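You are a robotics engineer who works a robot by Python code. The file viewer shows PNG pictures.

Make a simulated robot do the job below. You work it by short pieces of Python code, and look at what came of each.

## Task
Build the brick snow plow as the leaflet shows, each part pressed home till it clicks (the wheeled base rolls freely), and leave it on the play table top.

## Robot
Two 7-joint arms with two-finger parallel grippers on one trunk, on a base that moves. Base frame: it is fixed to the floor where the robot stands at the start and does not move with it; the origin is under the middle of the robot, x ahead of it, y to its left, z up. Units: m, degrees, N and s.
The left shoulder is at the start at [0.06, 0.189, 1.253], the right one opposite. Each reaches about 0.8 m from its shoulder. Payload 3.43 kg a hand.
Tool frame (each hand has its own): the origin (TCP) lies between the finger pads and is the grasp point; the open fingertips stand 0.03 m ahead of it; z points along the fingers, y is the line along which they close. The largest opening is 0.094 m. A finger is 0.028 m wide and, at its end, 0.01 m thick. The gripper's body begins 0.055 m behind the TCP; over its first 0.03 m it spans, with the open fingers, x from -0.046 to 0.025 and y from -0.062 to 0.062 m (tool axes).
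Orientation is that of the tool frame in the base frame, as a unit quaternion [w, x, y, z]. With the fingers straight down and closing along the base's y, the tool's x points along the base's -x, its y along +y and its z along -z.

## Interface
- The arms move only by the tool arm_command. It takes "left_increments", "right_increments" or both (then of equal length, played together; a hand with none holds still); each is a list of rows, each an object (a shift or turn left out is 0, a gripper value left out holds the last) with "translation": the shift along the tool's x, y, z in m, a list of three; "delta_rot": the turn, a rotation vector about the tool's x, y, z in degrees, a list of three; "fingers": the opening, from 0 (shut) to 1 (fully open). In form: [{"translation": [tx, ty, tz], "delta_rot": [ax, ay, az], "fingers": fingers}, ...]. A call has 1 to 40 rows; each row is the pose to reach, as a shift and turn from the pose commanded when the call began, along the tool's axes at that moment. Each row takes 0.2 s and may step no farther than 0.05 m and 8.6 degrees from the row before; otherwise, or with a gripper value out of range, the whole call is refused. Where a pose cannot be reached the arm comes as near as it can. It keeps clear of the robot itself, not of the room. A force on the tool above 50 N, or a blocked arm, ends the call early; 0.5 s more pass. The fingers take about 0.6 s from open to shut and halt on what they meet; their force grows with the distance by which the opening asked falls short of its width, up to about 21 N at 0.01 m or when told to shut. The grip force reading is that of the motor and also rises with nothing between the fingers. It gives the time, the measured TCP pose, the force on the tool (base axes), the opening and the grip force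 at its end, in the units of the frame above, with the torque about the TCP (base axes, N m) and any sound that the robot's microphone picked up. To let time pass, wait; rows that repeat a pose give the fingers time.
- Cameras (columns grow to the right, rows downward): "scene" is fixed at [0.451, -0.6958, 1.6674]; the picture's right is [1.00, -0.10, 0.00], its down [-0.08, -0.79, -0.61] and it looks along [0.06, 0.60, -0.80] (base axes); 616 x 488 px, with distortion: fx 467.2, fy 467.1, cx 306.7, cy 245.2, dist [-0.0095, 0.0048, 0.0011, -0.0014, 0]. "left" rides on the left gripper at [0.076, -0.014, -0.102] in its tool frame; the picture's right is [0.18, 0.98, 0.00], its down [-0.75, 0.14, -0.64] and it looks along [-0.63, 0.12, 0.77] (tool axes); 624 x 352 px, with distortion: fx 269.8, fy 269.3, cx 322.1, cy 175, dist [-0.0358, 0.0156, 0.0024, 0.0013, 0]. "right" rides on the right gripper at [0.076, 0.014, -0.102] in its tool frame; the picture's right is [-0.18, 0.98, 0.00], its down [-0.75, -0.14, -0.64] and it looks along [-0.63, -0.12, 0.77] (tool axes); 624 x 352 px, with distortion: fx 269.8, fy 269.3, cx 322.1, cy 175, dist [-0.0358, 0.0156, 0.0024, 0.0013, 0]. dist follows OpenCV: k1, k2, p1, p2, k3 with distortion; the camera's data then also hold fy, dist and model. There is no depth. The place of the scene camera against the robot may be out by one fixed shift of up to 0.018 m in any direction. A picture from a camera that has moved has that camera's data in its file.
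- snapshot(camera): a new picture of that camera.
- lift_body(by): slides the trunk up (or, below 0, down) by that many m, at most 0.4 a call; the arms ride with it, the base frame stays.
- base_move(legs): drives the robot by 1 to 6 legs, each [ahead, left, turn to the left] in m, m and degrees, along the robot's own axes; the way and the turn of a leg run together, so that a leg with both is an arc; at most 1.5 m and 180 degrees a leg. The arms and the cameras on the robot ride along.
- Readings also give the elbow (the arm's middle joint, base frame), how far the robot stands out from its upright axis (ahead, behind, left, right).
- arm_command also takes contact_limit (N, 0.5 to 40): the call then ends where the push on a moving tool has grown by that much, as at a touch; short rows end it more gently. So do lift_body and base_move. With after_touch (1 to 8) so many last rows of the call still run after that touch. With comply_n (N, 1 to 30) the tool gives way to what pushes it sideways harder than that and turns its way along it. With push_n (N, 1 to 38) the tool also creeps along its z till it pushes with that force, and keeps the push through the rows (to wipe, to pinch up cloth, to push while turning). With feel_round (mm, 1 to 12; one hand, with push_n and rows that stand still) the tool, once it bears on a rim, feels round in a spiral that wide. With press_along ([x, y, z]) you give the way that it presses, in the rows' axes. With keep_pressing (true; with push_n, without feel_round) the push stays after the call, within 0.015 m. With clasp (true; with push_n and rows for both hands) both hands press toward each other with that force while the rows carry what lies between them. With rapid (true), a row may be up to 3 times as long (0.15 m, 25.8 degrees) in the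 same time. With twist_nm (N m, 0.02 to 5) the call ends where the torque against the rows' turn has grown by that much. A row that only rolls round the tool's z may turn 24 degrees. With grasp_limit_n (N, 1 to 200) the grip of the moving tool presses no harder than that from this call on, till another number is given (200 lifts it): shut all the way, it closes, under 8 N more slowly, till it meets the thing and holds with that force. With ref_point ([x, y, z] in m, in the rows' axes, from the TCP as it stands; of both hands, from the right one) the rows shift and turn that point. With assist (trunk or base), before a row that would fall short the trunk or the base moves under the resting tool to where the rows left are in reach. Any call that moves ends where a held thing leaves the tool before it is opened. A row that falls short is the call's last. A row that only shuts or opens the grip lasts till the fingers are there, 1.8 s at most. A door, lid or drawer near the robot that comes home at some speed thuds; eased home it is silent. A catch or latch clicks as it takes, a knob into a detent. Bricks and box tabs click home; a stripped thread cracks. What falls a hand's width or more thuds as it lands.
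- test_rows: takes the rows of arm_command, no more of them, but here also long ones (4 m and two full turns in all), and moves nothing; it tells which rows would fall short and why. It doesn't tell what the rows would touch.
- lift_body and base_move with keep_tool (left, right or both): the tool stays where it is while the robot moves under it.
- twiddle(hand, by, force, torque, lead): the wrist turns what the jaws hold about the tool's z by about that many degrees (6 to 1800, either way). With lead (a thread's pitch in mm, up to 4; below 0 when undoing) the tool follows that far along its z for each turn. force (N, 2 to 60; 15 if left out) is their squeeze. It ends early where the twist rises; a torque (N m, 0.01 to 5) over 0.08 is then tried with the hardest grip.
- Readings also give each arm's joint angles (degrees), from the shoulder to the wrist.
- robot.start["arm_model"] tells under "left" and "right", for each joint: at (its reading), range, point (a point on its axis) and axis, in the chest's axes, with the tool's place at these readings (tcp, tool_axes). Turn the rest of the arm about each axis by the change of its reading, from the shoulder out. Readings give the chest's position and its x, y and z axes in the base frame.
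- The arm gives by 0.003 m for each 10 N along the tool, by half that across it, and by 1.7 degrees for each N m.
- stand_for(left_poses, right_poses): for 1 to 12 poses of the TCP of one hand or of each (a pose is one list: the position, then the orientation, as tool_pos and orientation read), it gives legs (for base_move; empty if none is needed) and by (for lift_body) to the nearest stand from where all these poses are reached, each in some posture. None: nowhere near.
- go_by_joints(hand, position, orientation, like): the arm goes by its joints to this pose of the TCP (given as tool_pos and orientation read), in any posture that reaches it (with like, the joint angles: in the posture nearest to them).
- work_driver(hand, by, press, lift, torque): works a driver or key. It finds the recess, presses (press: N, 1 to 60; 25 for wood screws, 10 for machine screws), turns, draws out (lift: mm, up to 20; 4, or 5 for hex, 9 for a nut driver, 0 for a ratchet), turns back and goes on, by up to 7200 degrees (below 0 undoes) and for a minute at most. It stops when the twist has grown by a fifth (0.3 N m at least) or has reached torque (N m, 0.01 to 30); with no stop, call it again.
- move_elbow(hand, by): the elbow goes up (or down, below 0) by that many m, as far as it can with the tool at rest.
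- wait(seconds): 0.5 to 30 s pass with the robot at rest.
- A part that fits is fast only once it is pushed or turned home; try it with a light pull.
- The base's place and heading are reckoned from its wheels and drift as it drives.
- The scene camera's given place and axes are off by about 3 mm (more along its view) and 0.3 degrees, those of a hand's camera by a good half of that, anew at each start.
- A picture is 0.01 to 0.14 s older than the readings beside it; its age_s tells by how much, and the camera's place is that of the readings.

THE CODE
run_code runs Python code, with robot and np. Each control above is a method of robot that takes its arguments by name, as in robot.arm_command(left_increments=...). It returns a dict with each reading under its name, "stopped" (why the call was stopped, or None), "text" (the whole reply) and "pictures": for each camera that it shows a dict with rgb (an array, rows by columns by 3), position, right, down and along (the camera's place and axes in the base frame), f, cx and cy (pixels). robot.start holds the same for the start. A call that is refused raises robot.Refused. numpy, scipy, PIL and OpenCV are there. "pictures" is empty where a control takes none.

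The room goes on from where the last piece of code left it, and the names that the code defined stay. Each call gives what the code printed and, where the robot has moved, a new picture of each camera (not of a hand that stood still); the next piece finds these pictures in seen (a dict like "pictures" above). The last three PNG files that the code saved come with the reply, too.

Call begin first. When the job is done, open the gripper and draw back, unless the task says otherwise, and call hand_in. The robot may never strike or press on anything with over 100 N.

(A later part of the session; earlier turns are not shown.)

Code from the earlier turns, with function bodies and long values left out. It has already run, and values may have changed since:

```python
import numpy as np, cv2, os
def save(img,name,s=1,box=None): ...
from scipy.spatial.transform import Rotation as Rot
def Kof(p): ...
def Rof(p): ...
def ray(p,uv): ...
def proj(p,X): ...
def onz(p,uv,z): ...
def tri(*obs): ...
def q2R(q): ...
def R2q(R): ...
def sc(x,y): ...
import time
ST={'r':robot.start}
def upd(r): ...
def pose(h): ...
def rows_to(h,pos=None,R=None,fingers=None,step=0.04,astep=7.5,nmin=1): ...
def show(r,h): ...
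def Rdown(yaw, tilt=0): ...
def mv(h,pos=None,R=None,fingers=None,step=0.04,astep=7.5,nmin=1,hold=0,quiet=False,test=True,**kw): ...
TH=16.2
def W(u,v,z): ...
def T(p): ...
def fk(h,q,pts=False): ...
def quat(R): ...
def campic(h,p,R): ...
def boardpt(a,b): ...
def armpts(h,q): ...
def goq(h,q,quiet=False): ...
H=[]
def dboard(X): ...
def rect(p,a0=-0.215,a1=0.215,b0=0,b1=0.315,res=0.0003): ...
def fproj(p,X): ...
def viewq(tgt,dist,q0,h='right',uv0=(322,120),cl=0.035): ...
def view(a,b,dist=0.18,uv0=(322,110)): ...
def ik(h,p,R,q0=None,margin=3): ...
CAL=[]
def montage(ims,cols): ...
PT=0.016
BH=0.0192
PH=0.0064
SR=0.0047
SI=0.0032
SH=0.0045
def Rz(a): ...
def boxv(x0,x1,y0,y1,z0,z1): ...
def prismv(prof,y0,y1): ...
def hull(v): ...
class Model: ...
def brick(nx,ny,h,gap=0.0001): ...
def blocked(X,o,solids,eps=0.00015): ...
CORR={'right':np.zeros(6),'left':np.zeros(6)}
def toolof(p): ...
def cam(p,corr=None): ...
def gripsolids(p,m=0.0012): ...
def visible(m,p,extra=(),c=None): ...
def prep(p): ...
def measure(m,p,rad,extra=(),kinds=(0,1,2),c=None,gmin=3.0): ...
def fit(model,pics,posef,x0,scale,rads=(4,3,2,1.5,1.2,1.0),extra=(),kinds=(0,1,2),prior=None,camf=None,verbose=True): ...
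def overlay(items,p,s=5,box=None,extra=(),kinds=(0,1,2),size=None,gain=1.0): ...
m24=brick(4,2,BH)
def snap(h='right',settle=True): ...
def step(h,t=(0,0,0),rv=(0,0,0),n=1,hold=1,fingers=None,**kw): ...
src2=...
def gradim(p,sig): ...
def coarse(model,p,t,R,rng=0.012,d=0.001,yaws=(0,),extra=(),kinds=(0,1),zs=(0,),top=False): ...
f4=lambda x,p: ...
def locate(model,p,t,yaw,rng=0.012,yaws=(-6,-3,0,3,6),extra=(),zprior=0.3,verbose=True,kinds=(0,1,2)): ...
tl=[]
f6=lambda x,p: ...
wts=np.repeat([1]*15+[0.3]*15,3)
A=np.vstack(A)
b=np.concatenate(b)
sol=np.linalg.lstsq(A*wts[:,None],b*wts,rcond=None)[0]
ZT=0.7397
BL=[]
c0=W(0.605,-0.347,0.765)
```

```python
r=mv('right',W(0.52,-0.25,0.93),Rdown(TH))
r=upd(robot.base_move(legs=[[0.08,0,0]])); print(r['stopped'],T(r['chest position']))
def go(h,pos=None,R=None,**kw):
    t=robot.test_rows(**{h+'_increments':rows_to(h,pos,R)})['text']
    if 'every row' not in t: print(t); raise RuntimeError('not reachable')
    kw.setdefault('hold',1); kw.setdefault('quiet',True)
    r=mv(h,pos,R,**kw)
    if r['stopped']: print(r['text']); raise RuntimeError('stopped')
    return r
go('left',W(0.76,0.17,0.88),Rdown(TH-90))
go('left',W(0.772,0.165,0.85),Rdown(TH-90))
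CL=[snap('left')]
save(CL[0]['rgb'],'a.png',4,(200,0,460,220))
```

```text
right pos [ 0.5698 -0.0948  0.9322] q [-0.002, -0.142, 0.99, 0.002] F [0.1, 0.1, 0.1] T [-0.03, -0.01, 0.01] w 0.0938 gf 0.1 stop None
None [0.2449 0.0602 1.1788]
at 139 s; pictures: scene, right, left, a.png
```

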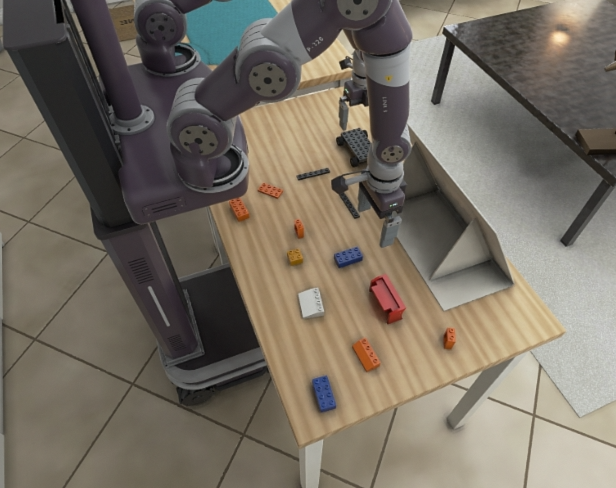

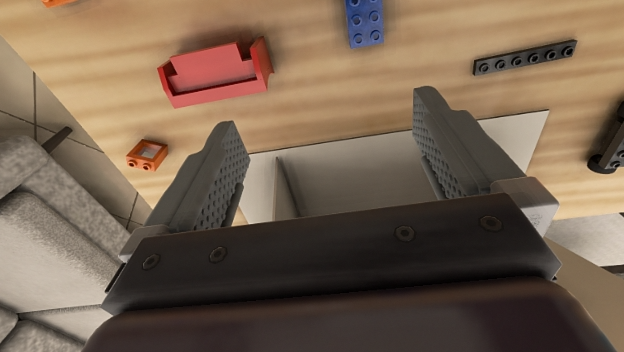

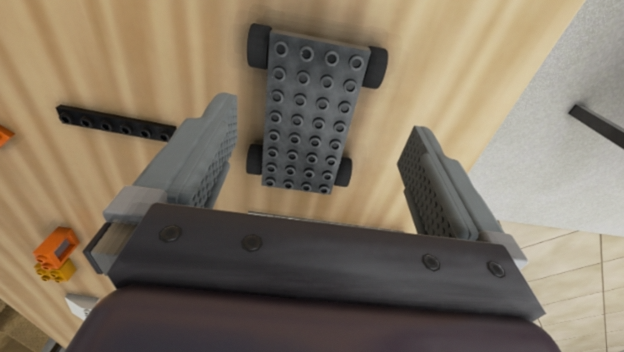

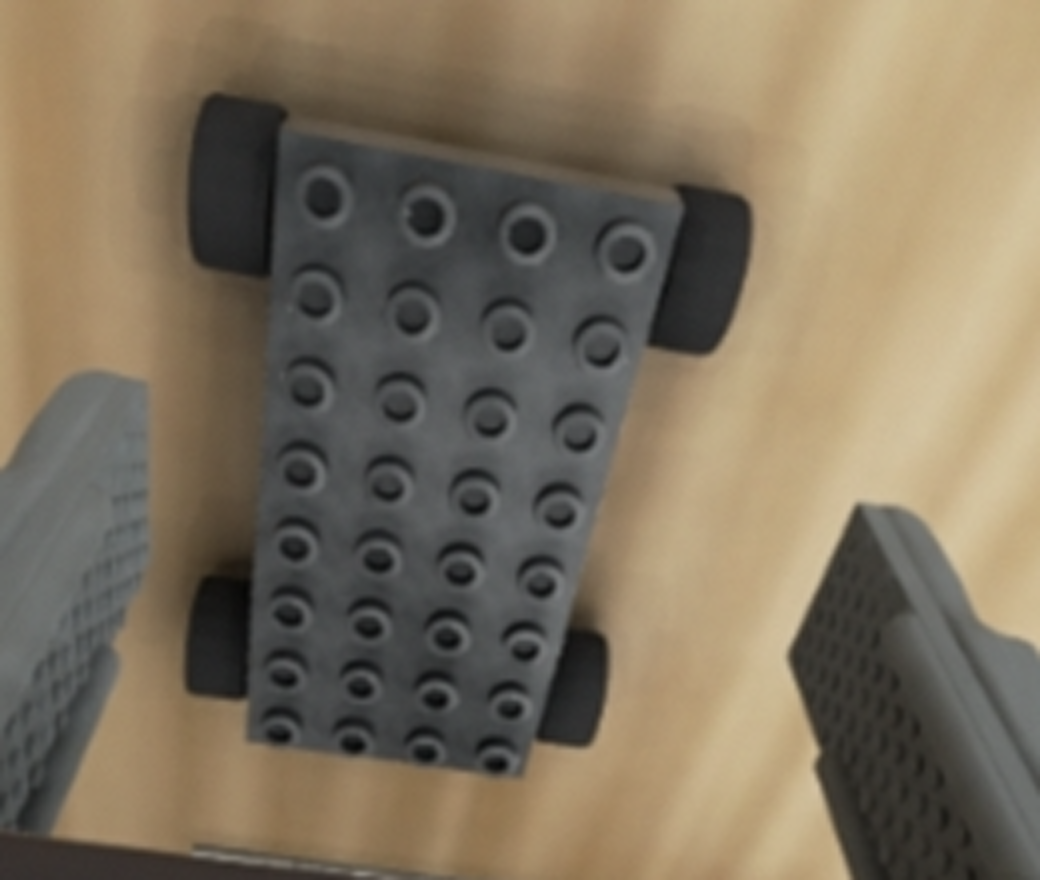

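```python
def carmodel(th=0.0096):
    m=Model(); m.solid(boxv(-0.0639,0.0639,-0.0319,0.0319,-th,0),False)
    c=[(-0.0639,-0.0319,0),(0.0639,-0.0319,0),(0.0639,0.0319,0),(-0.0639,0.0319,0)]
    for i in range(4): m.line(c[i],c[(i+1)%4])
    for i in range(8):
        for j in range(4): m.stud((i-3.5)*PT,(j-1.5)*PT,0)
    return m
mcar=carmodel()
for yaw,tilt in [(-135,0),(-45,0),(0,0),(0,-25),(30,0)]:
    R=Rdown(TH+yaw,tilt); pos=W(0.77,0.15,0.775)-R[:,2]*0.075+R[:,0]*0.012
    try: go('left',pos,R)
    except RuntimeError: continue
    CL.append(snap('left'))
XS=[]
for p in CL:
    XS.append(locate(mcar,p,W(0.772,0.148,0.773),TH-90,rng=0.014,yaws=(-4,-2,0,2,4),zprior=0.01))
save(montage([overlay([mcar.moved(*f4(x,0))],p,2.5,size=(220,210),gain=1.5) for p,x in zip(CL,XS)],3),'a.png')
```

```text
fit n [895] mad [0.31]
 score 0.48 uvz [765.3 139.4 772.1] yaw -89.77
 fit n [939] mad [0.27]
 score 0.50 uvz [765.2 134.9 771.5] yaw -89.75
 fit n [692] mad [0.38]
 score 0.52 uvz [763.5 138.5 772.3] yaw -89.80
 fit n [757] mad [0.45]
 score 0.50 uvz [763.6 139.3 771.7] yaw -89.67
 fit n [756] mad [0.38]
 score 0.50 uvz [765.4 138.8 771.4] yaw -89.62
 fit n [797] mad [0.39]
 score 0.52 uvz [762.9 138.4 771.3] yaw -89.73
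at 152 s; pictures: scene, left, a.png
```

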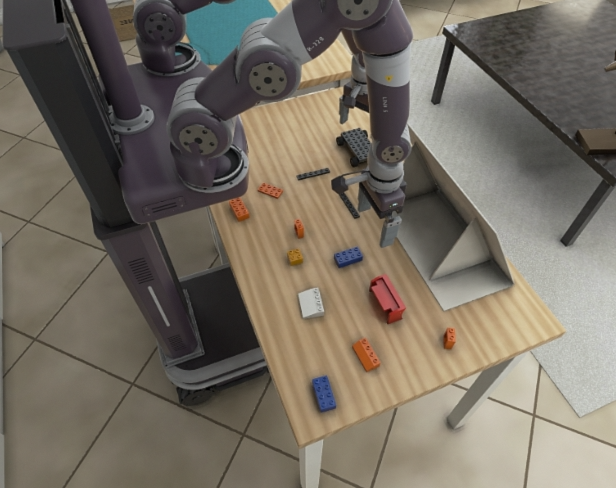

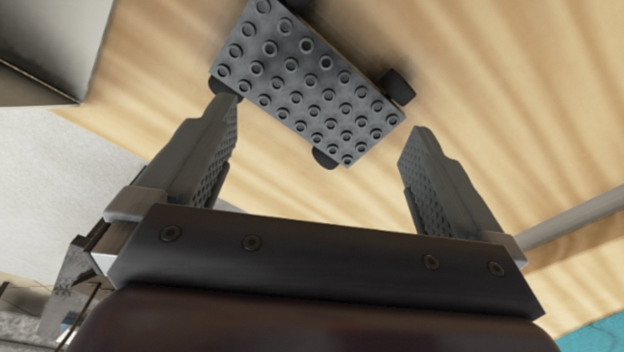

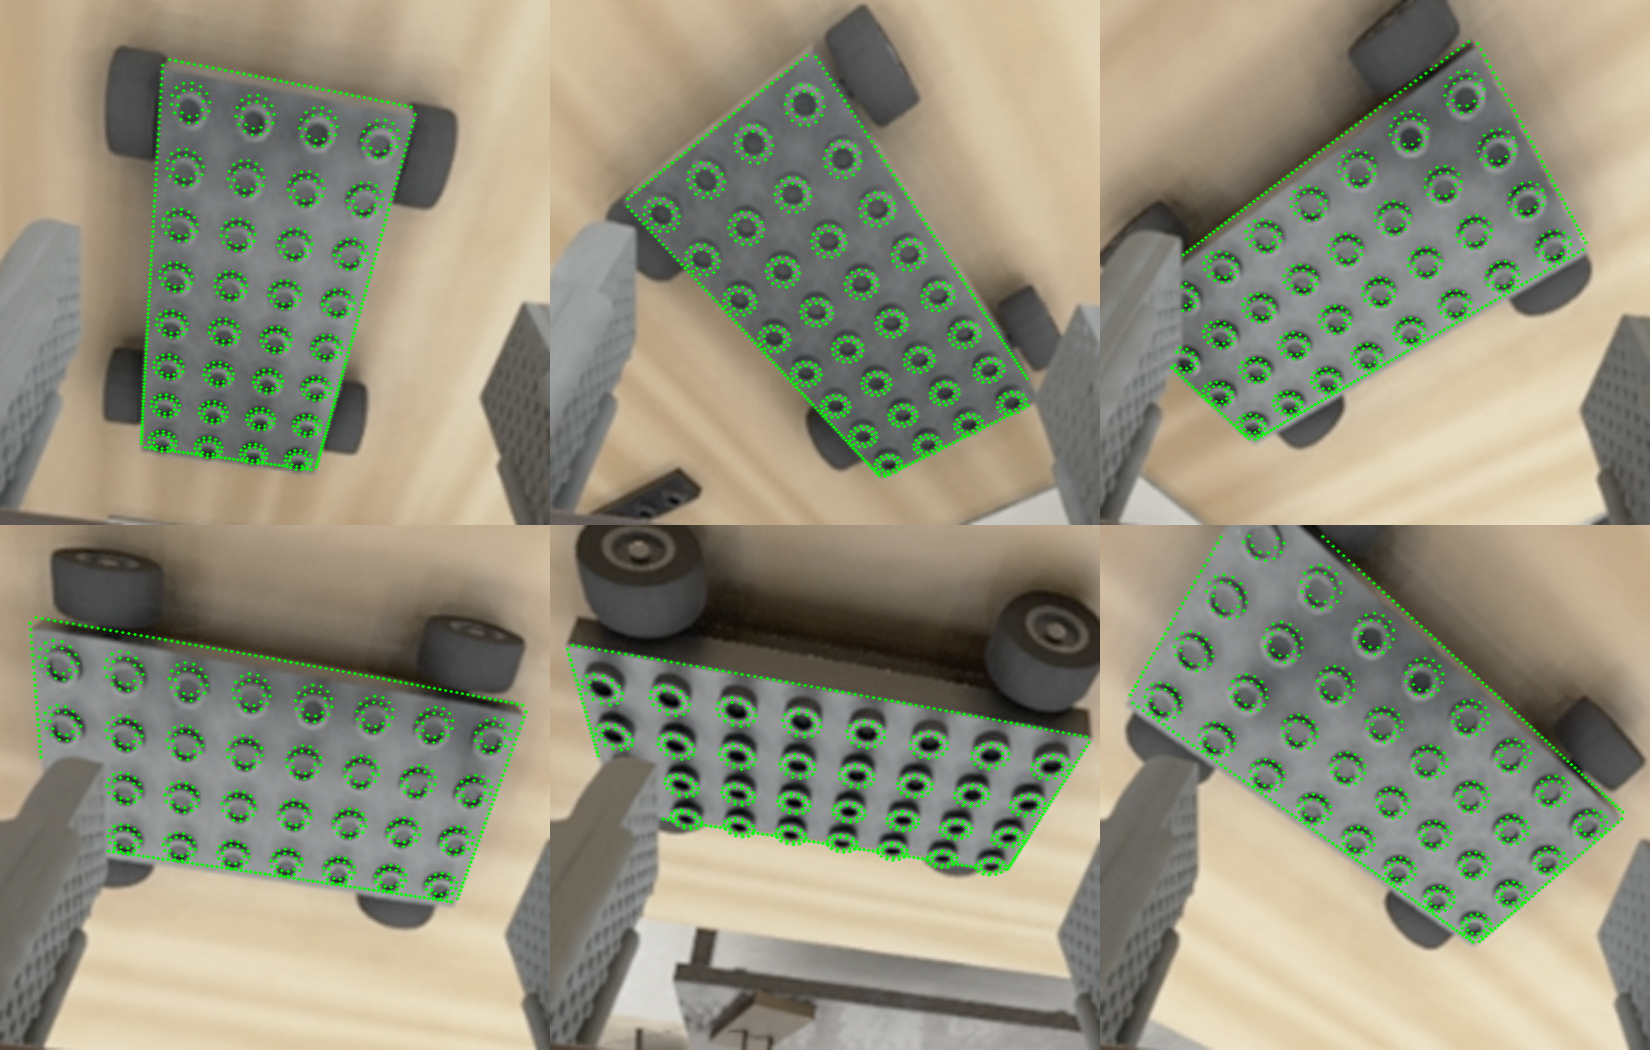

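```python
def carmodel(th=0.0096):
    m=Model(); m.solid(boxv(-0.0639,0.0639,-0.0319,0.0319,-th,0))
    for i in range(8):
        for j in range(4): m.stud((i-3.5)*PT,(j-1.5)*PT,0)
    a=np.arange(12)*2*np.pi/12
    for sx in (1,-1):
        for sy in (1,-1):
            m.solid(np.array([[sx*0.0496+0.014*np.cos(t),sy*y,-0.018+0.014*np.sin(t)] for t in a for y in (0.034,0.047)]),False)
    return m
def coarse(model,p,t,R,rng=0.012,d=0.001,yaws=(0,),extra=(),kinds=(0,1,2,3),zs=(0,),sig=0.5):
    c=cam(p); J=gradim(p,sig); best=[]
    g=np.arange(-rng,rng+1e-9,d); G=np.array([[a,b,z] for a in g for b in g for z in zs])
    for yw in yaws:
        RR=Rz(yw)@R; m=model.moved(t,RR)
        idx=np.where(visible(m,p,extra,c)&np.isin(m.k,kinds))[0]
        uv0=fproj(c,m.X[idx]); tt=fproj(c,m.X[idx]+m.T[idx]*1e-4)-uv0; tt/=np.linalg.norm(tt,axis=1)[:,None]+1e-12; n=np.c_[-tt[:,1],tt[:,0]]
        uv=fproj(c,m.X[idx][None]+G[:,None,:]).astype(np.float32)
        Jv=cv2.remap(J,uv[...,0],uv[...,1],cv2.INTER_LINEAR)
        a=Jv[...,0]*n[:,0]**2+2*Jv[...,1]*n[:,0]*n[:,1]+Jv[...,2]*n[:,1]**2
        sc_=(1.5*a-0.5*(Jv[...,0]+Jv[...,2])).mean(1); j=np.argmax(sc_); best.append((sc_[j],t+G[j],yw))
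    b=max(best,key=lambda a:a[0]); return b[1],b[2],b[0]
def locate(model,p,t,yaw,rng=0.012,yaws=(-6,-3,0,3,6),extra=(),zprior=0.3,verbose=True,kinds=(0,1,2,3)):
    t2=np.array(t,float); dy=0
    if rng>0.003: t2,dy,s=coarse(model,p,t2,Rz(yaw),rng,0.001,yaws,extra,sig=0.8)
    t2,dy2,s=coarse(model,p,t2,Rz(yaw+dy),0.0028,0.0004,(-1.5,-0.75,0,0.75,1.5),extra,zs=(-0.001,0,0.001))
    x=fit(model,[p],f4,np.r_[t2,yaw+dy+dy2],[1e-3,1e-3,1e-3,1],rads=(1.5,1.2,1,1,0.8),extra=extra,prior=[0.01,0.01,zprior,0.01],verbose=verbose,kinds=kinds)
    if verbose: print(' score %.2f'%s,'uvz',(T(x[:3])*1000).round(1),'yaw %.2f'%(x[3]-TH))
    return x
ths=[]
for th in (0.0064,0.008,0.0096,0.0112,0.0128):
    t2,_,s=coarse(carmodel(th),CL[4],XS[4][:3],Rz(XS[4][3]),0.0008,0.0002,kinds=(0,)); print(th,s)
mcar=carmodel()
t0=time.time()
XS=[locate(mcar,p,W(0.765,0.137,0.7715),TH-90,rng=0.003,zprior=0.01) for p in CL]
print(time.time()-t0)
save(montage([overlay([mcar.moved(*f4(x,0))],p,2.5,size=(220,210),gain=1.5) for p,x in zip(CL,XS)],3),'a.png')
```

```text
0.0064 0.6752153216060784
0.008 0.7382817679669064
0.0096 0.8348719870569007
0.0112 0.7987439199885288
0.0128 0.7078661306123541
 fit n [1155] mad [0.24]
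 score 0.57 uvz [765.3 137.5 772.6] yaw -89.74
 fit n [1199] mad [0.24]
 score 0.57 uvz [765.2 135.  771.8] yaw -89.78
 fit n [1177] mad [0.27]
 score 0.65 uvz [765.5 137.8 772.1] yaw -89.67
 fit n [1170] mad [0.29]
 score 0.60 uvz [766.1 139.4 771.6] yaw -89.60
 fit n [949] mad [0.35]
 score 0.69 uvz [765.3 138.8 771.6] yaw -89.62
 fit n [1233] mad [0.29]
 score 0.61 uvz [764.5 138.5 771.8] yaw -89.70
8.664249181747437
at 152 s; pictures: a.png
```

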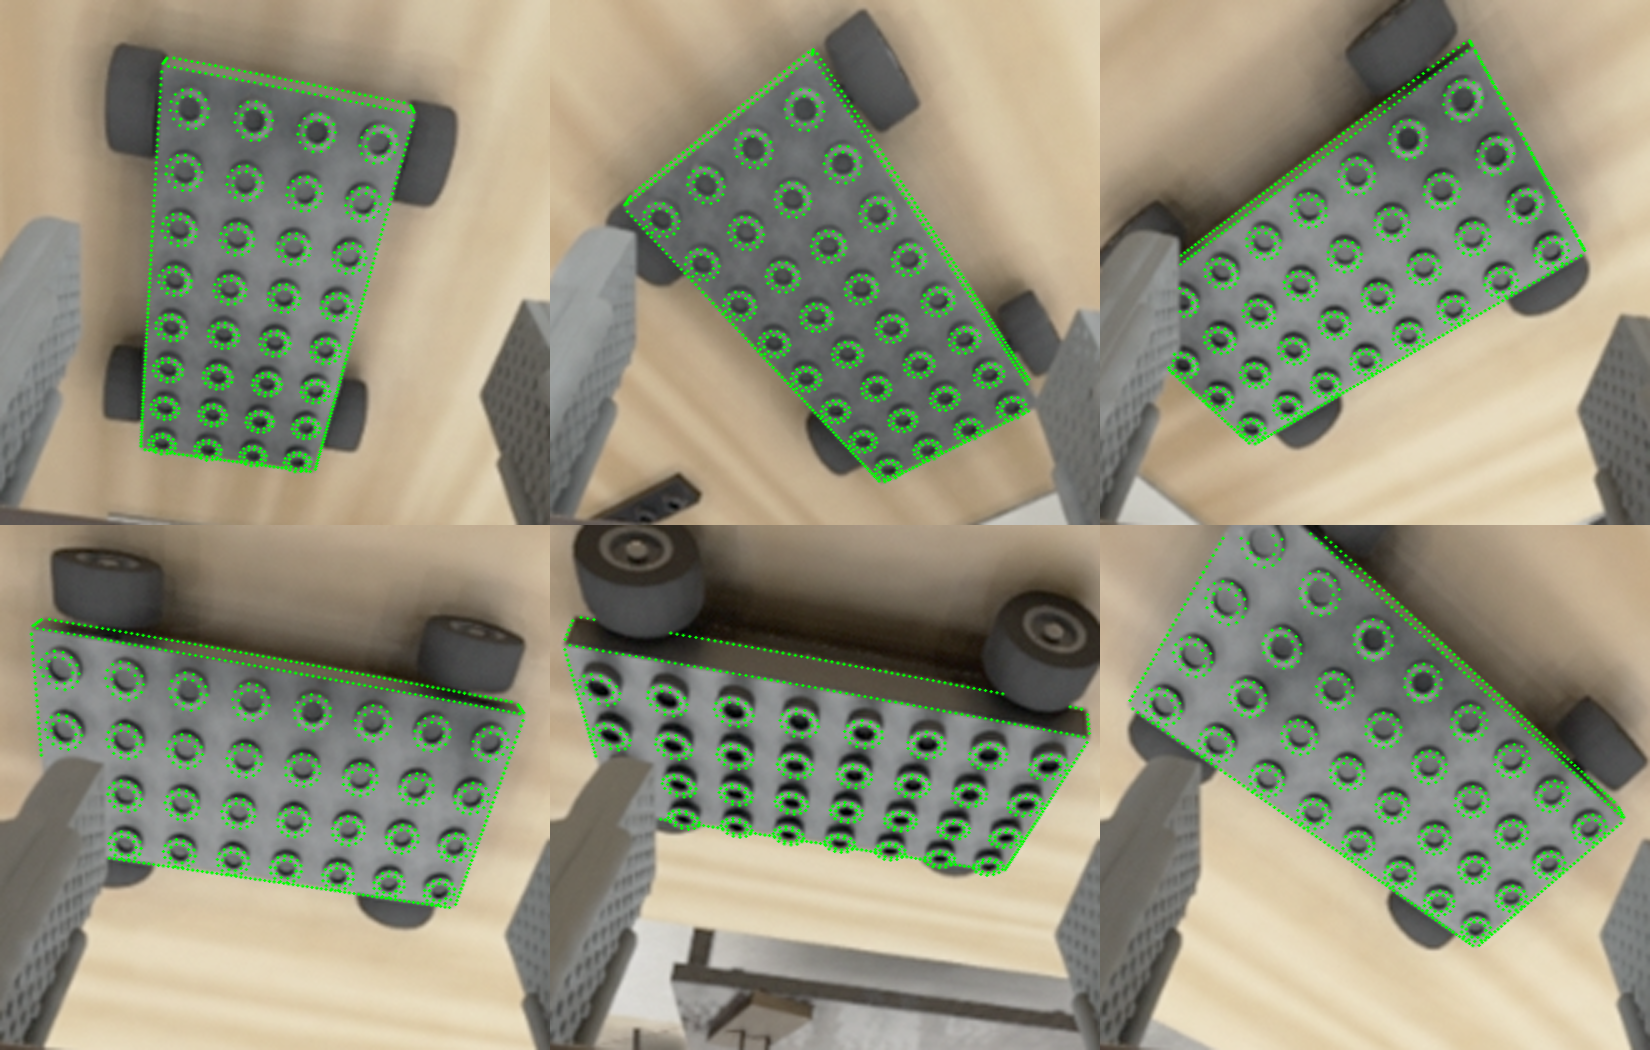

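```python
A=[];b=[]
for p,x in zip(CL,XS):
    tp,tR=toolof(p); A.append(np.c_[np.eye(3),-tR]); b.append(x[:3]+(p['tp']-tp)/2)
A=np.vstack(A+[np.c_[np.zeros((3,3)),np.diag([0.1,0.1,0.5])]]);b=np.concatenate(b+[np.zeros(3)])
sl=np.linalg.lstsq(A,b,rcond=None)[0]; print(T(sl[:3]),sl[3:]*1000,((A@sl-b)*1000).round(1))
CORR['left'][:3]=sl[3:]
cc=sl[:3]; R=Rdown(TH-89.7)
go('left',[cc[0],cc[1],0.85],R)
r=go('left',[cc[0],cc[1],0.789],R,step=0.02,contact_limit=6)
show(r,'left')
```

```text
[0.7646 0.1372 0.7715] [ 0.8564 -1.3083  0.4811] [ 0.8 -0.2 -0.7 -0.4  0.4  0.5 -0.2  0.2 -0.8 -0.5 -0.3  0.1  0.3 -0.3  0.5 -0.1  0.2  0.4  0.1 -0.1  0.2]
left pos [0.6962 0.3456 0.788 ] q [0.0, 0.597, 0.802, -0.001] F [-0.5, -0.1, 0.1] T [-0.02, 0.01, 0.0] w 0.0943 gf 0.1 stop None
at 158 s; pictures: scene, left
```

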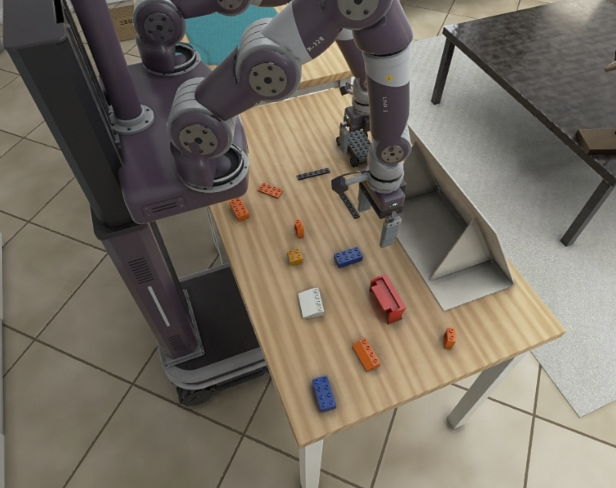

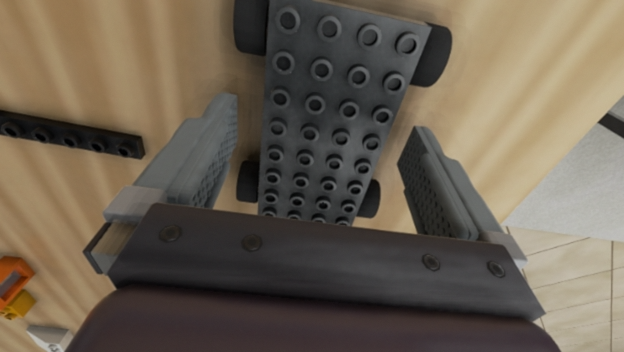

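```python
WMAX=0.094
def grip(h,w,**kw):
    r=upd(robot.arm_command(**{h+'_increments':[{'fingers':float(np.clip(w/WMAX,0,1))}]*3},**kw)); show(r,h); return r
grip('left',0.072)
grip('left',0.05)
r=step('left',(0,0,-0.03),n=3); show(r,'left')
```

```text
left pos [0.6963 0.3453 0.7881] q [0.0, 0.597, 0.802, -0.002] F [0.1, 0.6, 0.9] T [0.02, -0.02, 0.0] w 0.072 gf 0.0 stop None
left pos [0.696  0.3458 0.7876] q [0.001, 0.598, 0.802, -0.001] F [-0.4, 0.2, 0.1] T [-0.01, -0.01, -0.01] w 0.0629 gf 21.3 stop None
left pos [0.6952 0.3477 0.8189] q [0.0, 0.597, 0.802, -0.001] F [1.0, 0.6, -0.9] T [0.03, 0.02, 0.02] w 0.0629 gf 20.9 stop None
at 161 s; pictures: scene, left
```

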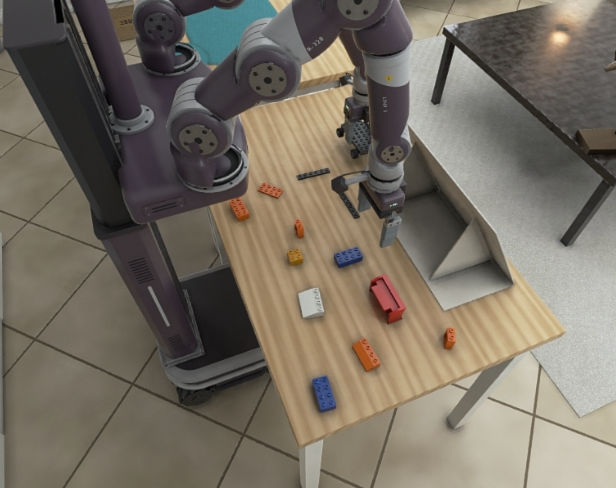

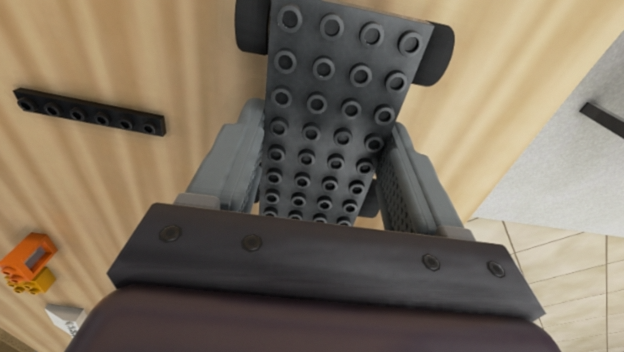

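```python
R=Rdown(TH-90)
go('left',W(0.56,0.195,0.82),R,step=0.025)
go('left',W(0.56,0.195,0.795),R,step=0.01)
r=step('left',(0,0,0.009),n=9,contact_limit=3); show(r,'left')
grip('left',0.061); grip('left',0.07); grip('left',0.085)
r=step('left',(0,0,-0.07),n=4); show(r,'left')
p=snap('left'); x=locate(mcar,p,W(0.56,0.195,0.7715),TH-90,rng=0.006,yaws=(0,))
robot.wait(seconds=3)
p=snap('left'); x=locate(mcar,p,W(0.56,0.195,0.7715),TH-90,rng=0.006,yaws=(0,))
CAR=x.copy()
```

```text
left pos [0.4854 0.3425 0.7881] q [0.0, 0.6, 0.8, 0.001] F [0.7, 0.4, -1.6] T [-0.05, 0.0, 0.02] w 0.0629 gf 21.2 stop stopped in row 9 (left hand): the force on the tool changed by as much as was asked; the commanded pose now lies on the row's line, as far along as the tool got
left pos [0.4854 0.3423 0.7883] q [0.0, 0.6, 0.8, 0.001] F [0.5, 0.3, -1.3] T [-0.02, -0.04, -0.02] w 0.0634 gf 4.8 stop None
left pos [0.4853 0.3422 0.7876] q [-0.001, 0.6, 0.8, 0.001] F [-1.0, -0.6, -0.5] T [0.0, 0.01, -0.03] w 0.0705 gf 0.1 stop None
left pos [0.4852 0.3424 0.7881] q [-0.001, 0.6, 0.8, 0.001] F [0.5, 0.4, 0.0] T [-0.01, 0.0, 0.01] w 0.0854 gf 0.0 stop None
left pos [0.4847 0.3435 0.8593] q [-0.001, 0.6, 0.8, 0.001] F [-0.3, 1.0, -0.2] T [0.02, -0.01, 0.02] w 0.0854 gf 0.0 stop None
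 fit n [1063] mad [0.27]
 score 0.58 uvz [561.3 193.6 771.3] yaw -90.20
 fit n [1064] mad [0.26]
 score 0.60 uvz [561.4 193.6 771.3] yaw -90.20
at 175 s; pictures: scene, left
```

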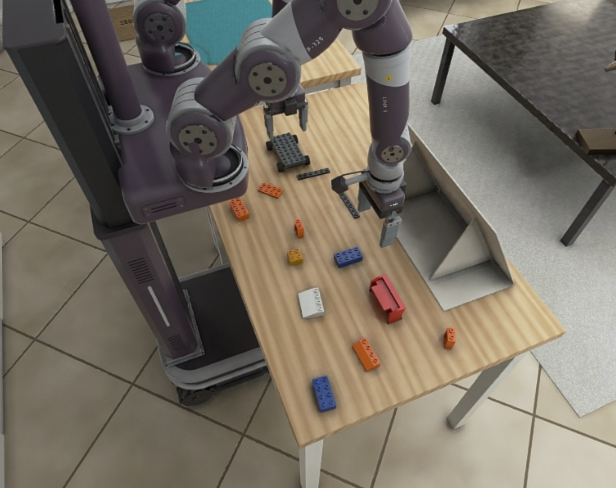

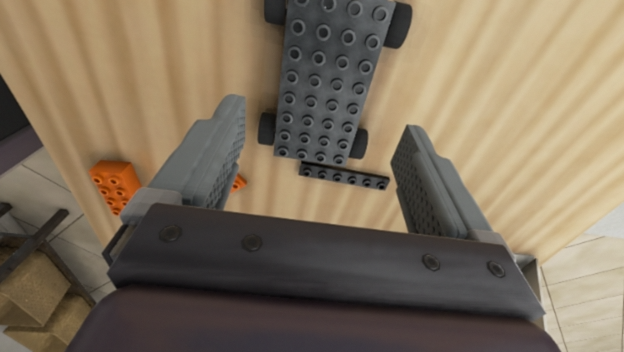

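```python
go('left',W(0.60,0.38,0.92),Rdown(TH-90))
go('right',W(0.60,-0.13,0.90),Rdown(TH))
r=upd(robot.base_move(legs=[[-0.055,0,0]])); print(r['stopped'],T(r['chest position']))
grip('right',0.0)
go('right',W(0.57,-0.10,0.80),Rdown(TH+90))
go('right',W(0.57,-0.10,0.778),Rdown(TH+90),step=0.01)
p=snap()
zs=[]
for i in range(2):
    r=step('right',(0,0,0.012),n=24,contact_limit=3); print(T(r['right_tool_pos']),r['right_contact_force'],r['stopped'])
    r=upd(robot.wait(seconds=1)); print(T(r['right_tool_pos']),r['right_contact_force'],toolof(snap(settle=False))[0])
    step('right',(0,0,-0.005))
save(p['rgb'],'a.png',4,(220,40,440,220))
```

```text
None [0.1885 0.0601 1.1806]
right pos [0.5587 0.0276 0.9016] q [-0.003, -0.142, 0.99, 0.001] F [1.2, -0.2, 0.3] T [-0.01, -0.01, -0.01] w 0.0001 gf 15.7 stop None
[ 0.5705 -0.1013  0.7694] [-0.3, 0.2, -0.1] stopped in row 19 (right hand): the force on the tool changed by as much as was asked; the commanded pose now lies on the row's line, as far along as the tool got
[ 0.5705 -0.1012  0.7695] [0.0, -0.4, -0.4] [0.5755 0.0625 0.7698]
[ 0.57   -0.1012  0.7706] [0.7, -0.2, -0.2] stopped in row 14 (right hand): the force on the tool changed by as much as was asked; the commanded pose now lies on the row's line, as far along as the tool got
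[ 0.5701 -0.1013  0.7707] [-0.4, 0.6, 0.2] [0.5768 0.0613 0.7699]
at 197 s; pictures: scene, right, left, a.png
```

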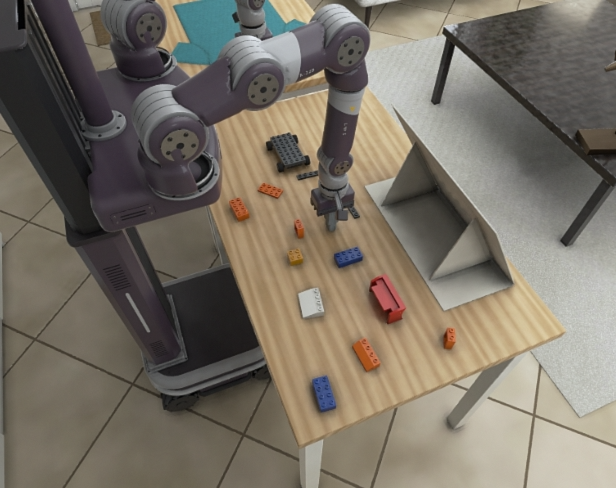

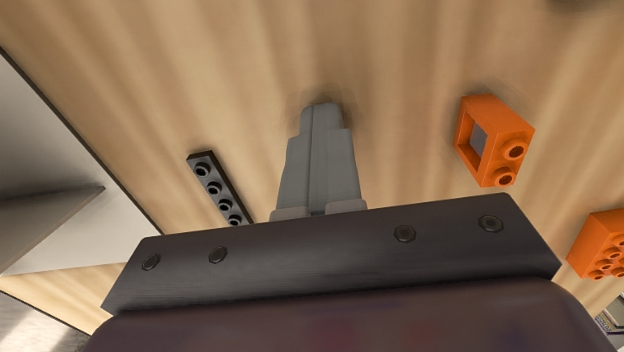

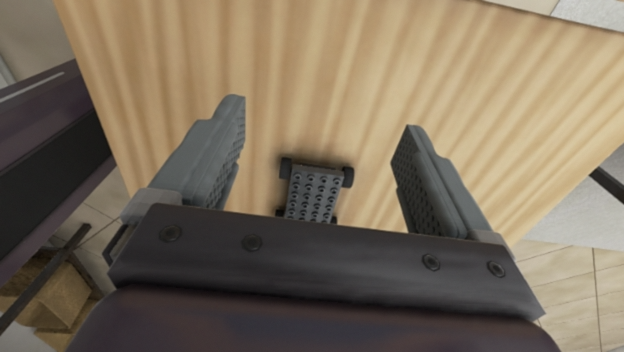

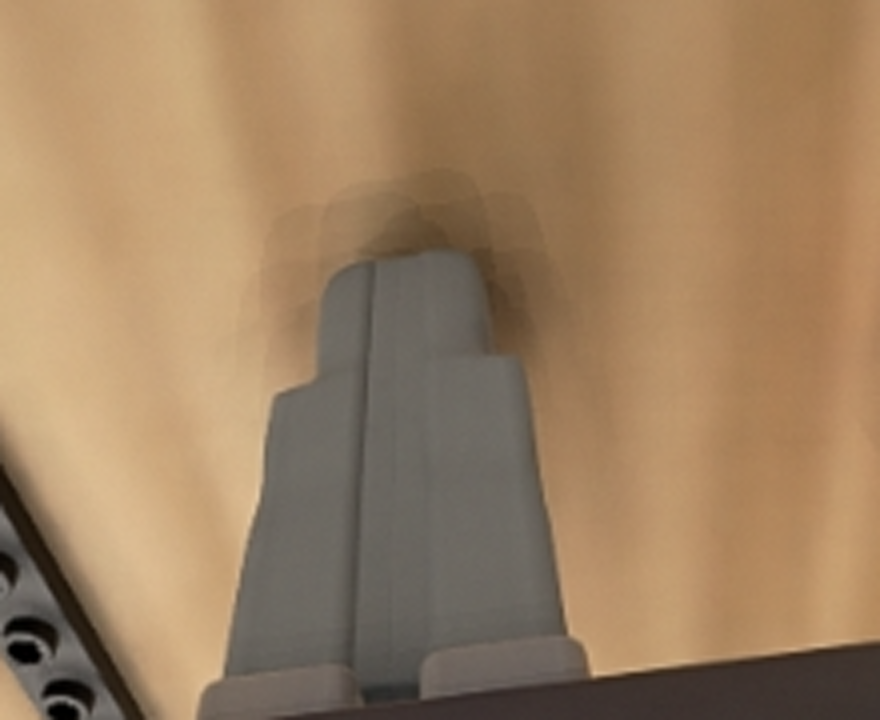

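```python
go('right',W(0.60,-0.08,0.82),Rdown(TH+90))
grip('right',0.094)
R=Rdown(TH,-25); go('right',W(0.642,-0.062,0.745)-R[:,2]*0.07+R[:,0]*0.005,R); pa=snap()
R=Rdown(TH+90); go('right',W(0.642,-0.068,0.80),R); pb=snap()
for hh in (0.0048,0.0064,0.008,0.0096):
    m=brick(6,1,hh); print(hh); xa=locate(m,pa,W(0.642,-0.062,ZT),TH-90,zprior=0.01)
mrail=brick(6,1,PH)
xa=locate(mrail,pa,W(0.642,-0.062,ZT),TH-90); xb=locate(mrail,pb,W(0.642,-0.062,ZT),TH-90)
save(overlay([mrail.moved(*f4(xa,0))],pa,6,gain=1.8),'a.png'); save(overlay([mrail.moved(*f4(xb,0))],pb,5,gain=1.8),'b.png')
```

```text
right pos [0.5987 0.0903 0.8211] q [-0.001, 0.8, -0.6, -0.002] F [-0.9, 0.9, 0.1] T [-0.01, 0.02, 0.02] w 0.0941 gf 0.0 stop None
right hand would fall short: row 10, 11, 12, 13 (row 10: joint 3 at its end (1 is at the shoulder); short by 0.001 m and 5.0 degrees; another posture of the arm reaches the last pose; with assist the robot looks for a place from which the rows are in reach)
Traceback (most recent call last):
  File "code33", line 4, in <module>
    R=Rdown(TH,-25); go('right',W(0.642,-0.062,0.745)-R[:,2]*0.07+R[:,0]*0.005,R); pa=snap()
                     ~~^^^^^^^^^^^^^^^^^^^^^^^^^^^^^^^^^^^^^^^^^^^^^^^^^^^^^^^^^^
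  File "code26", line 6, in go
    if 'every row' not in t: print(t); raise RuntimeError('not reachable')
                                       ^^^^^^^^^^^^^^^^^^^^^^^^^^^^^^^^^^^
RuntimeError: not reachable
at 199 s; pictures: scene, right
```

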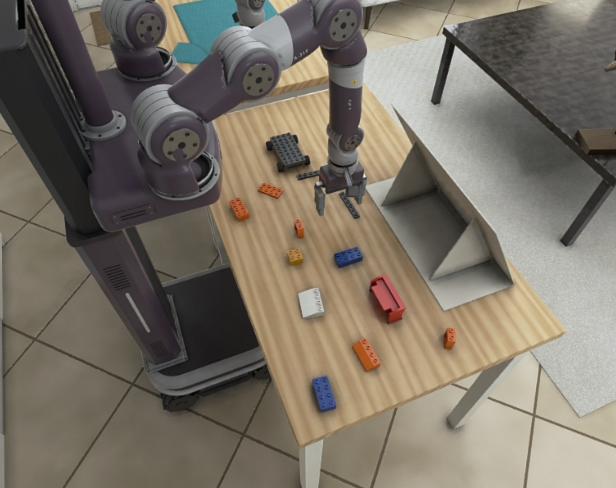

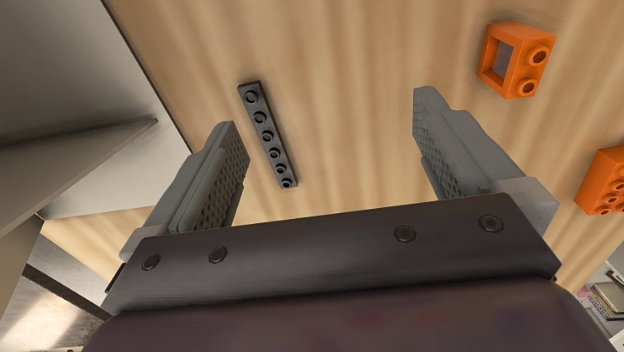

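```python
print(ST['r']['right_joint angles'])
R=Rdown(TH); go('right',W(0.615,-0.062,0.80),R); pa=snap()
R=Rdown(TH+90); go('right',W(0.642,-0.068,0.80),R); pb=snap()
for hh in (0.0048,0.0064,0.008,0.0096):
    m=brick(6,1,hh); print(hh); xa=locate(m,pa,W(0.642,-0.062,ZT),TH-90,zprior=0.01)
mrail=brick(6,1,PH)
xa=locate(mrail,pa,W(0.642,-0.062,ZT),TH-90); xb=locate(mrail,pb,W(0.642,-0.062,ZT),TH-90)
save(overlay([mrail.moved(*f4(xa,0))],pa,6,gain=1.8),'a.png'); save(overlay([mrail.moved(*f4(xb,0))],pb,5,gain=1.8),'b.png')
```

```text
[-7.9, 64.7, -3.5, 115.0, 4.8, 3.7, -87.1]
0.0048
 fit n [319] mad [0.34]
 score 0.65 uvz [647.4 -62.7 742.2] yaw -87.94
0.0064
 fit n [321] mad [0.19]
 score 0.67 uvz [649.2 -62.8 738.3] yaw -87.83
0.008
 fit n [272] mad [0.22]
 score 0.66 uvz [648.6 -62.7 737.5] yaw -87.88
0.0096
 fit n [322] mad [0.28]
 score 0.65 uvz [647.6 -62.7 737.2] yaw -87.91
 fit n [322] mad [0.19]
 score 0.67 uvz [649.1 -62.7 738.4] yaw -87.83
 fit n [381] mad [0.26]
 score 0.58 uvz [646.9 -48.2 739.8] yaw -87.83
at 206 s; pictures: scene, right, a.png, b.png
```

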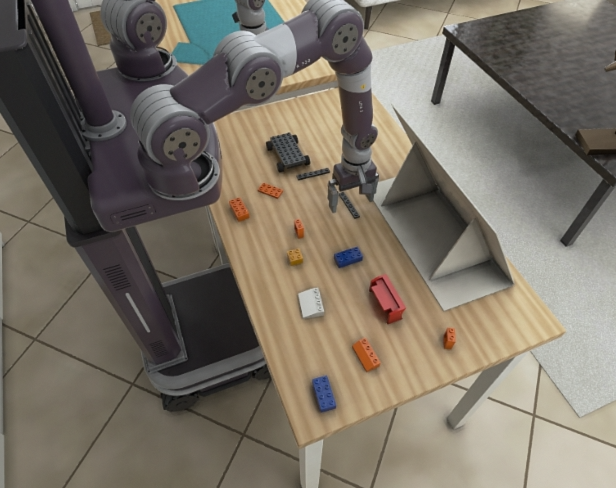

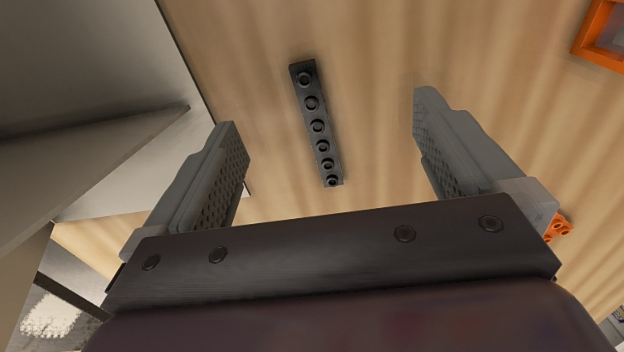

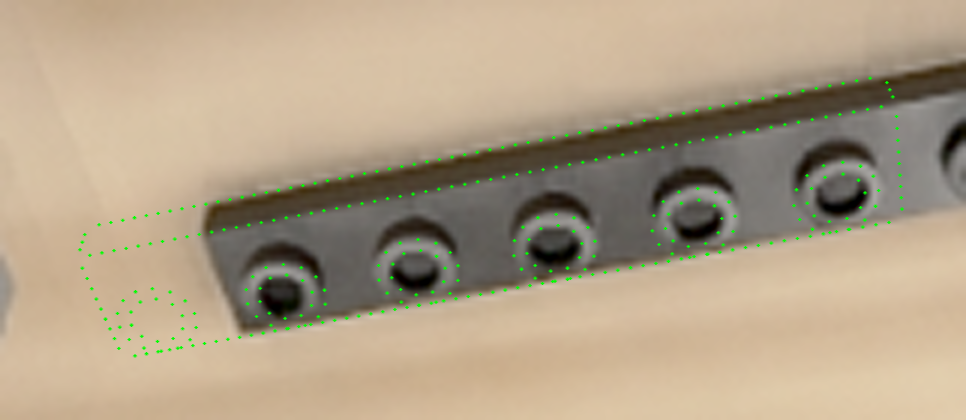

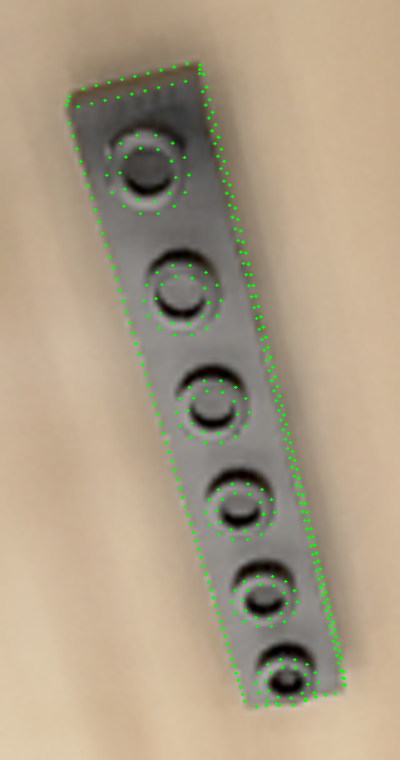

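```python
xa=locate(mrail,pa,W(0.646,-0.05,ZT),TH-88,rng=0.02,yaws=(0,))
def pm(nx,ny,h):
    cache={}
    def f(x):
        global SH,SR,SI
        key=tuple(x[4:])
        if key not in cache:
            old=SH,SR,SI; SH,SR,SI=x[4:7]; m=Model()
            g=x[8]; hh=x[7]
            m.solid(boxv(-nx*PT/2+g,nx*PT/2-g,-ny*PT/2+g,ny*PT/2-g,0,hh),False)
            v=boxv(-nx*PT/2+g,nx*PT/2-g,-ny*PT/2+g,ny*PT/2-g,0,hh)
            for a,b in [(0,1),(2,3),(4,5),(6,7),(0,2),(1,3),(4,6),(5,7),(0,4),(1,5),(2,6),(3,7)]:
                t=np.linspace(0.08,0.92,12 if abs(a-b)>1 else 4)[:,None]; d=v[b]-v[a]; m.add(v[a]+t*d,np.tile(d/np.linalg.norm(d),(len(t),1)),0)
            for i in range(nx):
                for j in range(ny): m.stud((i-(nx-1)/2)*PT,(j-(ny-1)/2)*PT,hh)
            SH,SR,SI=old; cache[key]=m
        return cache[key]
    return f
x=fit(pm(6,1,PH),[pa],f4,np.r_[xa,SH,SR,SI,PH,0.0001],[1e-3]*3+[1]+[1e-3]*5,rads=(1.2,1,1),kinds=(0,1,2,3),prior=[.01]*8+[0.01]); print(x[4:]*1000,x[2])
for p in [CAL[i] for i in (0,2,4,5,7,10,11,13)]:
    x0=locate(m24,p,sol[:3],16.2,rng=0.003,verbose=False)
    x=fit(pm(4,2,BH),[p],f4,np.r_[x0,SH,SR,SI,BH,0.0001],[1e-3]*3+[1]+[1e-3]*5,rads=(1.2,1,1),kinds=(0,1,2,3),verbose=False); print(x[4:]*1000,T(x[:3]))
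```

```text
fit n [335] mad [0.21]
 score 0.85 uvz [647.8 -46.8 739.5] yaw -87.86
 fit n [220] mad [0.11]
[4.2142 4.596  2.874  6.2659 0.3401] 0.7416964089278691
[ 4.2834  4.5736  2.9549 17.9055  0.3123] [ 0.5705 -0.2087  0.7423]
[ 4.1679  4.5117  2.8567 19.0012  0.3154] [ 0.5683 -0.2082  0.7403]
[ 4.2787  4.5253  2.974  18.5303  0.2743] [ 0.5689 -0.2092  0.7427]
[ 4.1502  4.5939  2.9519 18.781   0.2465] [ 0.57   -0.2087  0.741 ]
[ 4.0408  4.5417  2.9078 19.3198  0.3848] [ 0.5708 -0.209   0.7416]
[ 4.1063  4.6051  2.9664 19.2313  0.3278] [ 0.5695 -0.2077  0.7413]
[ 4.1417  4.5915  2.9558 18.9227  0.3052] [ 0.5692 -0.2065  0.7417]
[ 4.0585  4.6009  2.9091 19.2923  0.3552] [ 0.5704 -0.2076  0.7412]
at 206 s; pictures: none, as the robot has not moved
```

```python
SH,SR,SI=0.00415,0.0046,0.00293; G=0.00028; ZT=0.740
def brick(nx,ny,h,gap=G):
    m=Model(); m.solid(boxv(-nx*PT/2+gap,nx*PT/2-gap,-ny*PT/2+gap,ny*PT/2-gap,0,h))
    for i in range(nx):
        for j in range(ny): m.stud((i-(nx-1)/2)*PT,(j-(ny-1)/2)*PT,h)
    return m
def carmodel(th=0.0096):
    m=Model(); m.solid(boxv(-0.064+G,0.064-G,-0.032+G,0.032-G,-th,0))
    for i in range(8):
        for j in range(4): m.stud((i-3.5)*PT,(j-1.5)*PT,0)
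    a=np.arange(12)*2*np.pi/12
    for sx in (1,-1):
        for sy in (1,-1):
            m.solid(np.array([[sx*0.0496+0.014*np.cos(t),sy*y,-0.018+0.014*np.sin(t)] for t in a for y in (0.034,0.047)]),False)
    return m
m24=brick(4,2,BH); mrail=brick(6,1,PH); mcar=carmodel()
A=[];b=[];tl=[]
for p in CAL:
    x=locate(m24,p,sol[:3]+[0,0,0.001],16.2,rng=0.003,zprior=0.01,verbose=False)
    x6=fit(m24,[p],f6,np.r_[x,0,0],[1e-3]*3+[1]*3,rads=(1,1),kinds=(0,1,2,3),verbose=False)
    tp,tR=toolof(p); tl.append(tR.T@np.array([x6[4],x6[5],0]))
    A.append(np.c_[np.eye(3),-tR]); b.append(x[:3]+(p['tp']-tp)/2)
A=np.vstack(A+[np.array([[0,0,5,0,0,0]])]);b=np.concatenate(b+[[5*ZT]])
s2=np.linalg.lstsq(A,b,rcond=None)[0]; print(T(s2[:3]),s2[3:]*1000,np.std(A@s2-b)); print('tilt',np.mean(tl,0),np.std(tl,0))
CORR['right'][:3]+=s2[3:]; print(CORR)
```

```text
[ 0.5699 -0.2083  0.74  ] [-0.5971 -0.1088  1.0384] 0.00040779113404069457
tilt [ 0.1041 -0.0146  0.0082] [0.2285 0.3942 0.0689]
{'right': array([-0.0023, -0.0013,  0.0003,  0.    ,  0.    ,  0.    ]), 'left': array([ 0.0009, -0.0013,  0.0005,  0.    ,  0.    ,  0.    ])}
at 206 s; pictures: none, as the robot has not moved
```

```python
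def yawof(R): return np.degrees(np.arctan2(-R[1,0],-R[0,0]))
def wrap(a): return (a+180)%360-180
def rel(h,dw=(0,0,0),dyaw=0,R=None,**kw):
    # shift in world axes and turn about the vertical, from the commanded pose
    R0=pose(h)[1]; t=R0.T@np.array(dw,float); rv=R0.T@np.array([0,0,dyaw])
    if R is not None: rv=Rot.from_matrix(R0.T@R).as_rotvec(degrees=True)
    n=kw.pop('n',max(1,int(np.ceil(np.linalg.norm(t)/0.02)),int(np.ceil(np.linalg.norm(rv)/6))))
    r=step(h,t,rv,n=n,**kw); return r
def hover(model,x,off,zabove,gyaw=180,tol=0.0006,it=4,extra=(),h='right'):
    # bring the TCP over point off (part frame) by sight; tool yaw = part yaw + gyaw
    for i in range(it):
        p=snap(h); x=locate(model,p,x[:3],x[3],rng=0.004,yaws=(0,),extra=extra,verbose=False)
        tp,tR=toolof(p); d=x[:3]+Rz(x[3])@np.array(off)+[0,0,zabove]-tp; dy=wrap(x[3]+gyaw-yawof(tR))
        tilt=np.degrees(tR[:2,2])
        print(' hover err uvz',(T(d)*1000).round(2),'yaw %.2f'%dy,'tilt',tilt.round(2),'partz %.4f'%x[2])
        if np.linalg.norm(d[:2])<tol and abs(dy)<0.4 and abs(d[2])<0.0015: break
        if i<it-1:
            ST['r'][h+'_orientation']=quat(tR)
            rel(h,d,R=Rdown(x[3]+gyaw))
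    return x,p,d
x=xa.copy()
grip('right',0.0135)
R=Rdown(x[3]+180); tgt=x[:3]+Rz(x[3])@[-0.016,0,0]
go('right',[tgt[0],tgt[1],ZT+0.03+0.02],R)
x,p,d=hover(mrail,x,(-0.016,0,0),0.03+0.0145)
save(overlay([mrail.moved(*f4(x,0))],p,5,box=(240,10,400,200),gain=1.8),'a.png')
```

```text
right pos [0.634  0.1133 0.8017] q [-0.002, 0.799, -0.601, 0.002] F [0.0, 0.7, -0.2] T [0.02, 0.0, -0.02] w 0.0133 gf 0.1 stop None
 hover err uvz [-0.29 -0.66 -3.86] yaw 0.24 tilt [-0.33  0.1 ] partz 0.7391
 hover err uvz [-0.47  0.62 -0.21] yaw -0.29 tilt [ 0.12 -0.04] partz 0.7401
 hover err uvz [ 0.1  -0.37 -0.34] yaw 0.08 tilt [-0.07  0.02] partz 0.7403
at 211 s; pictures: scene, right, a.png
```

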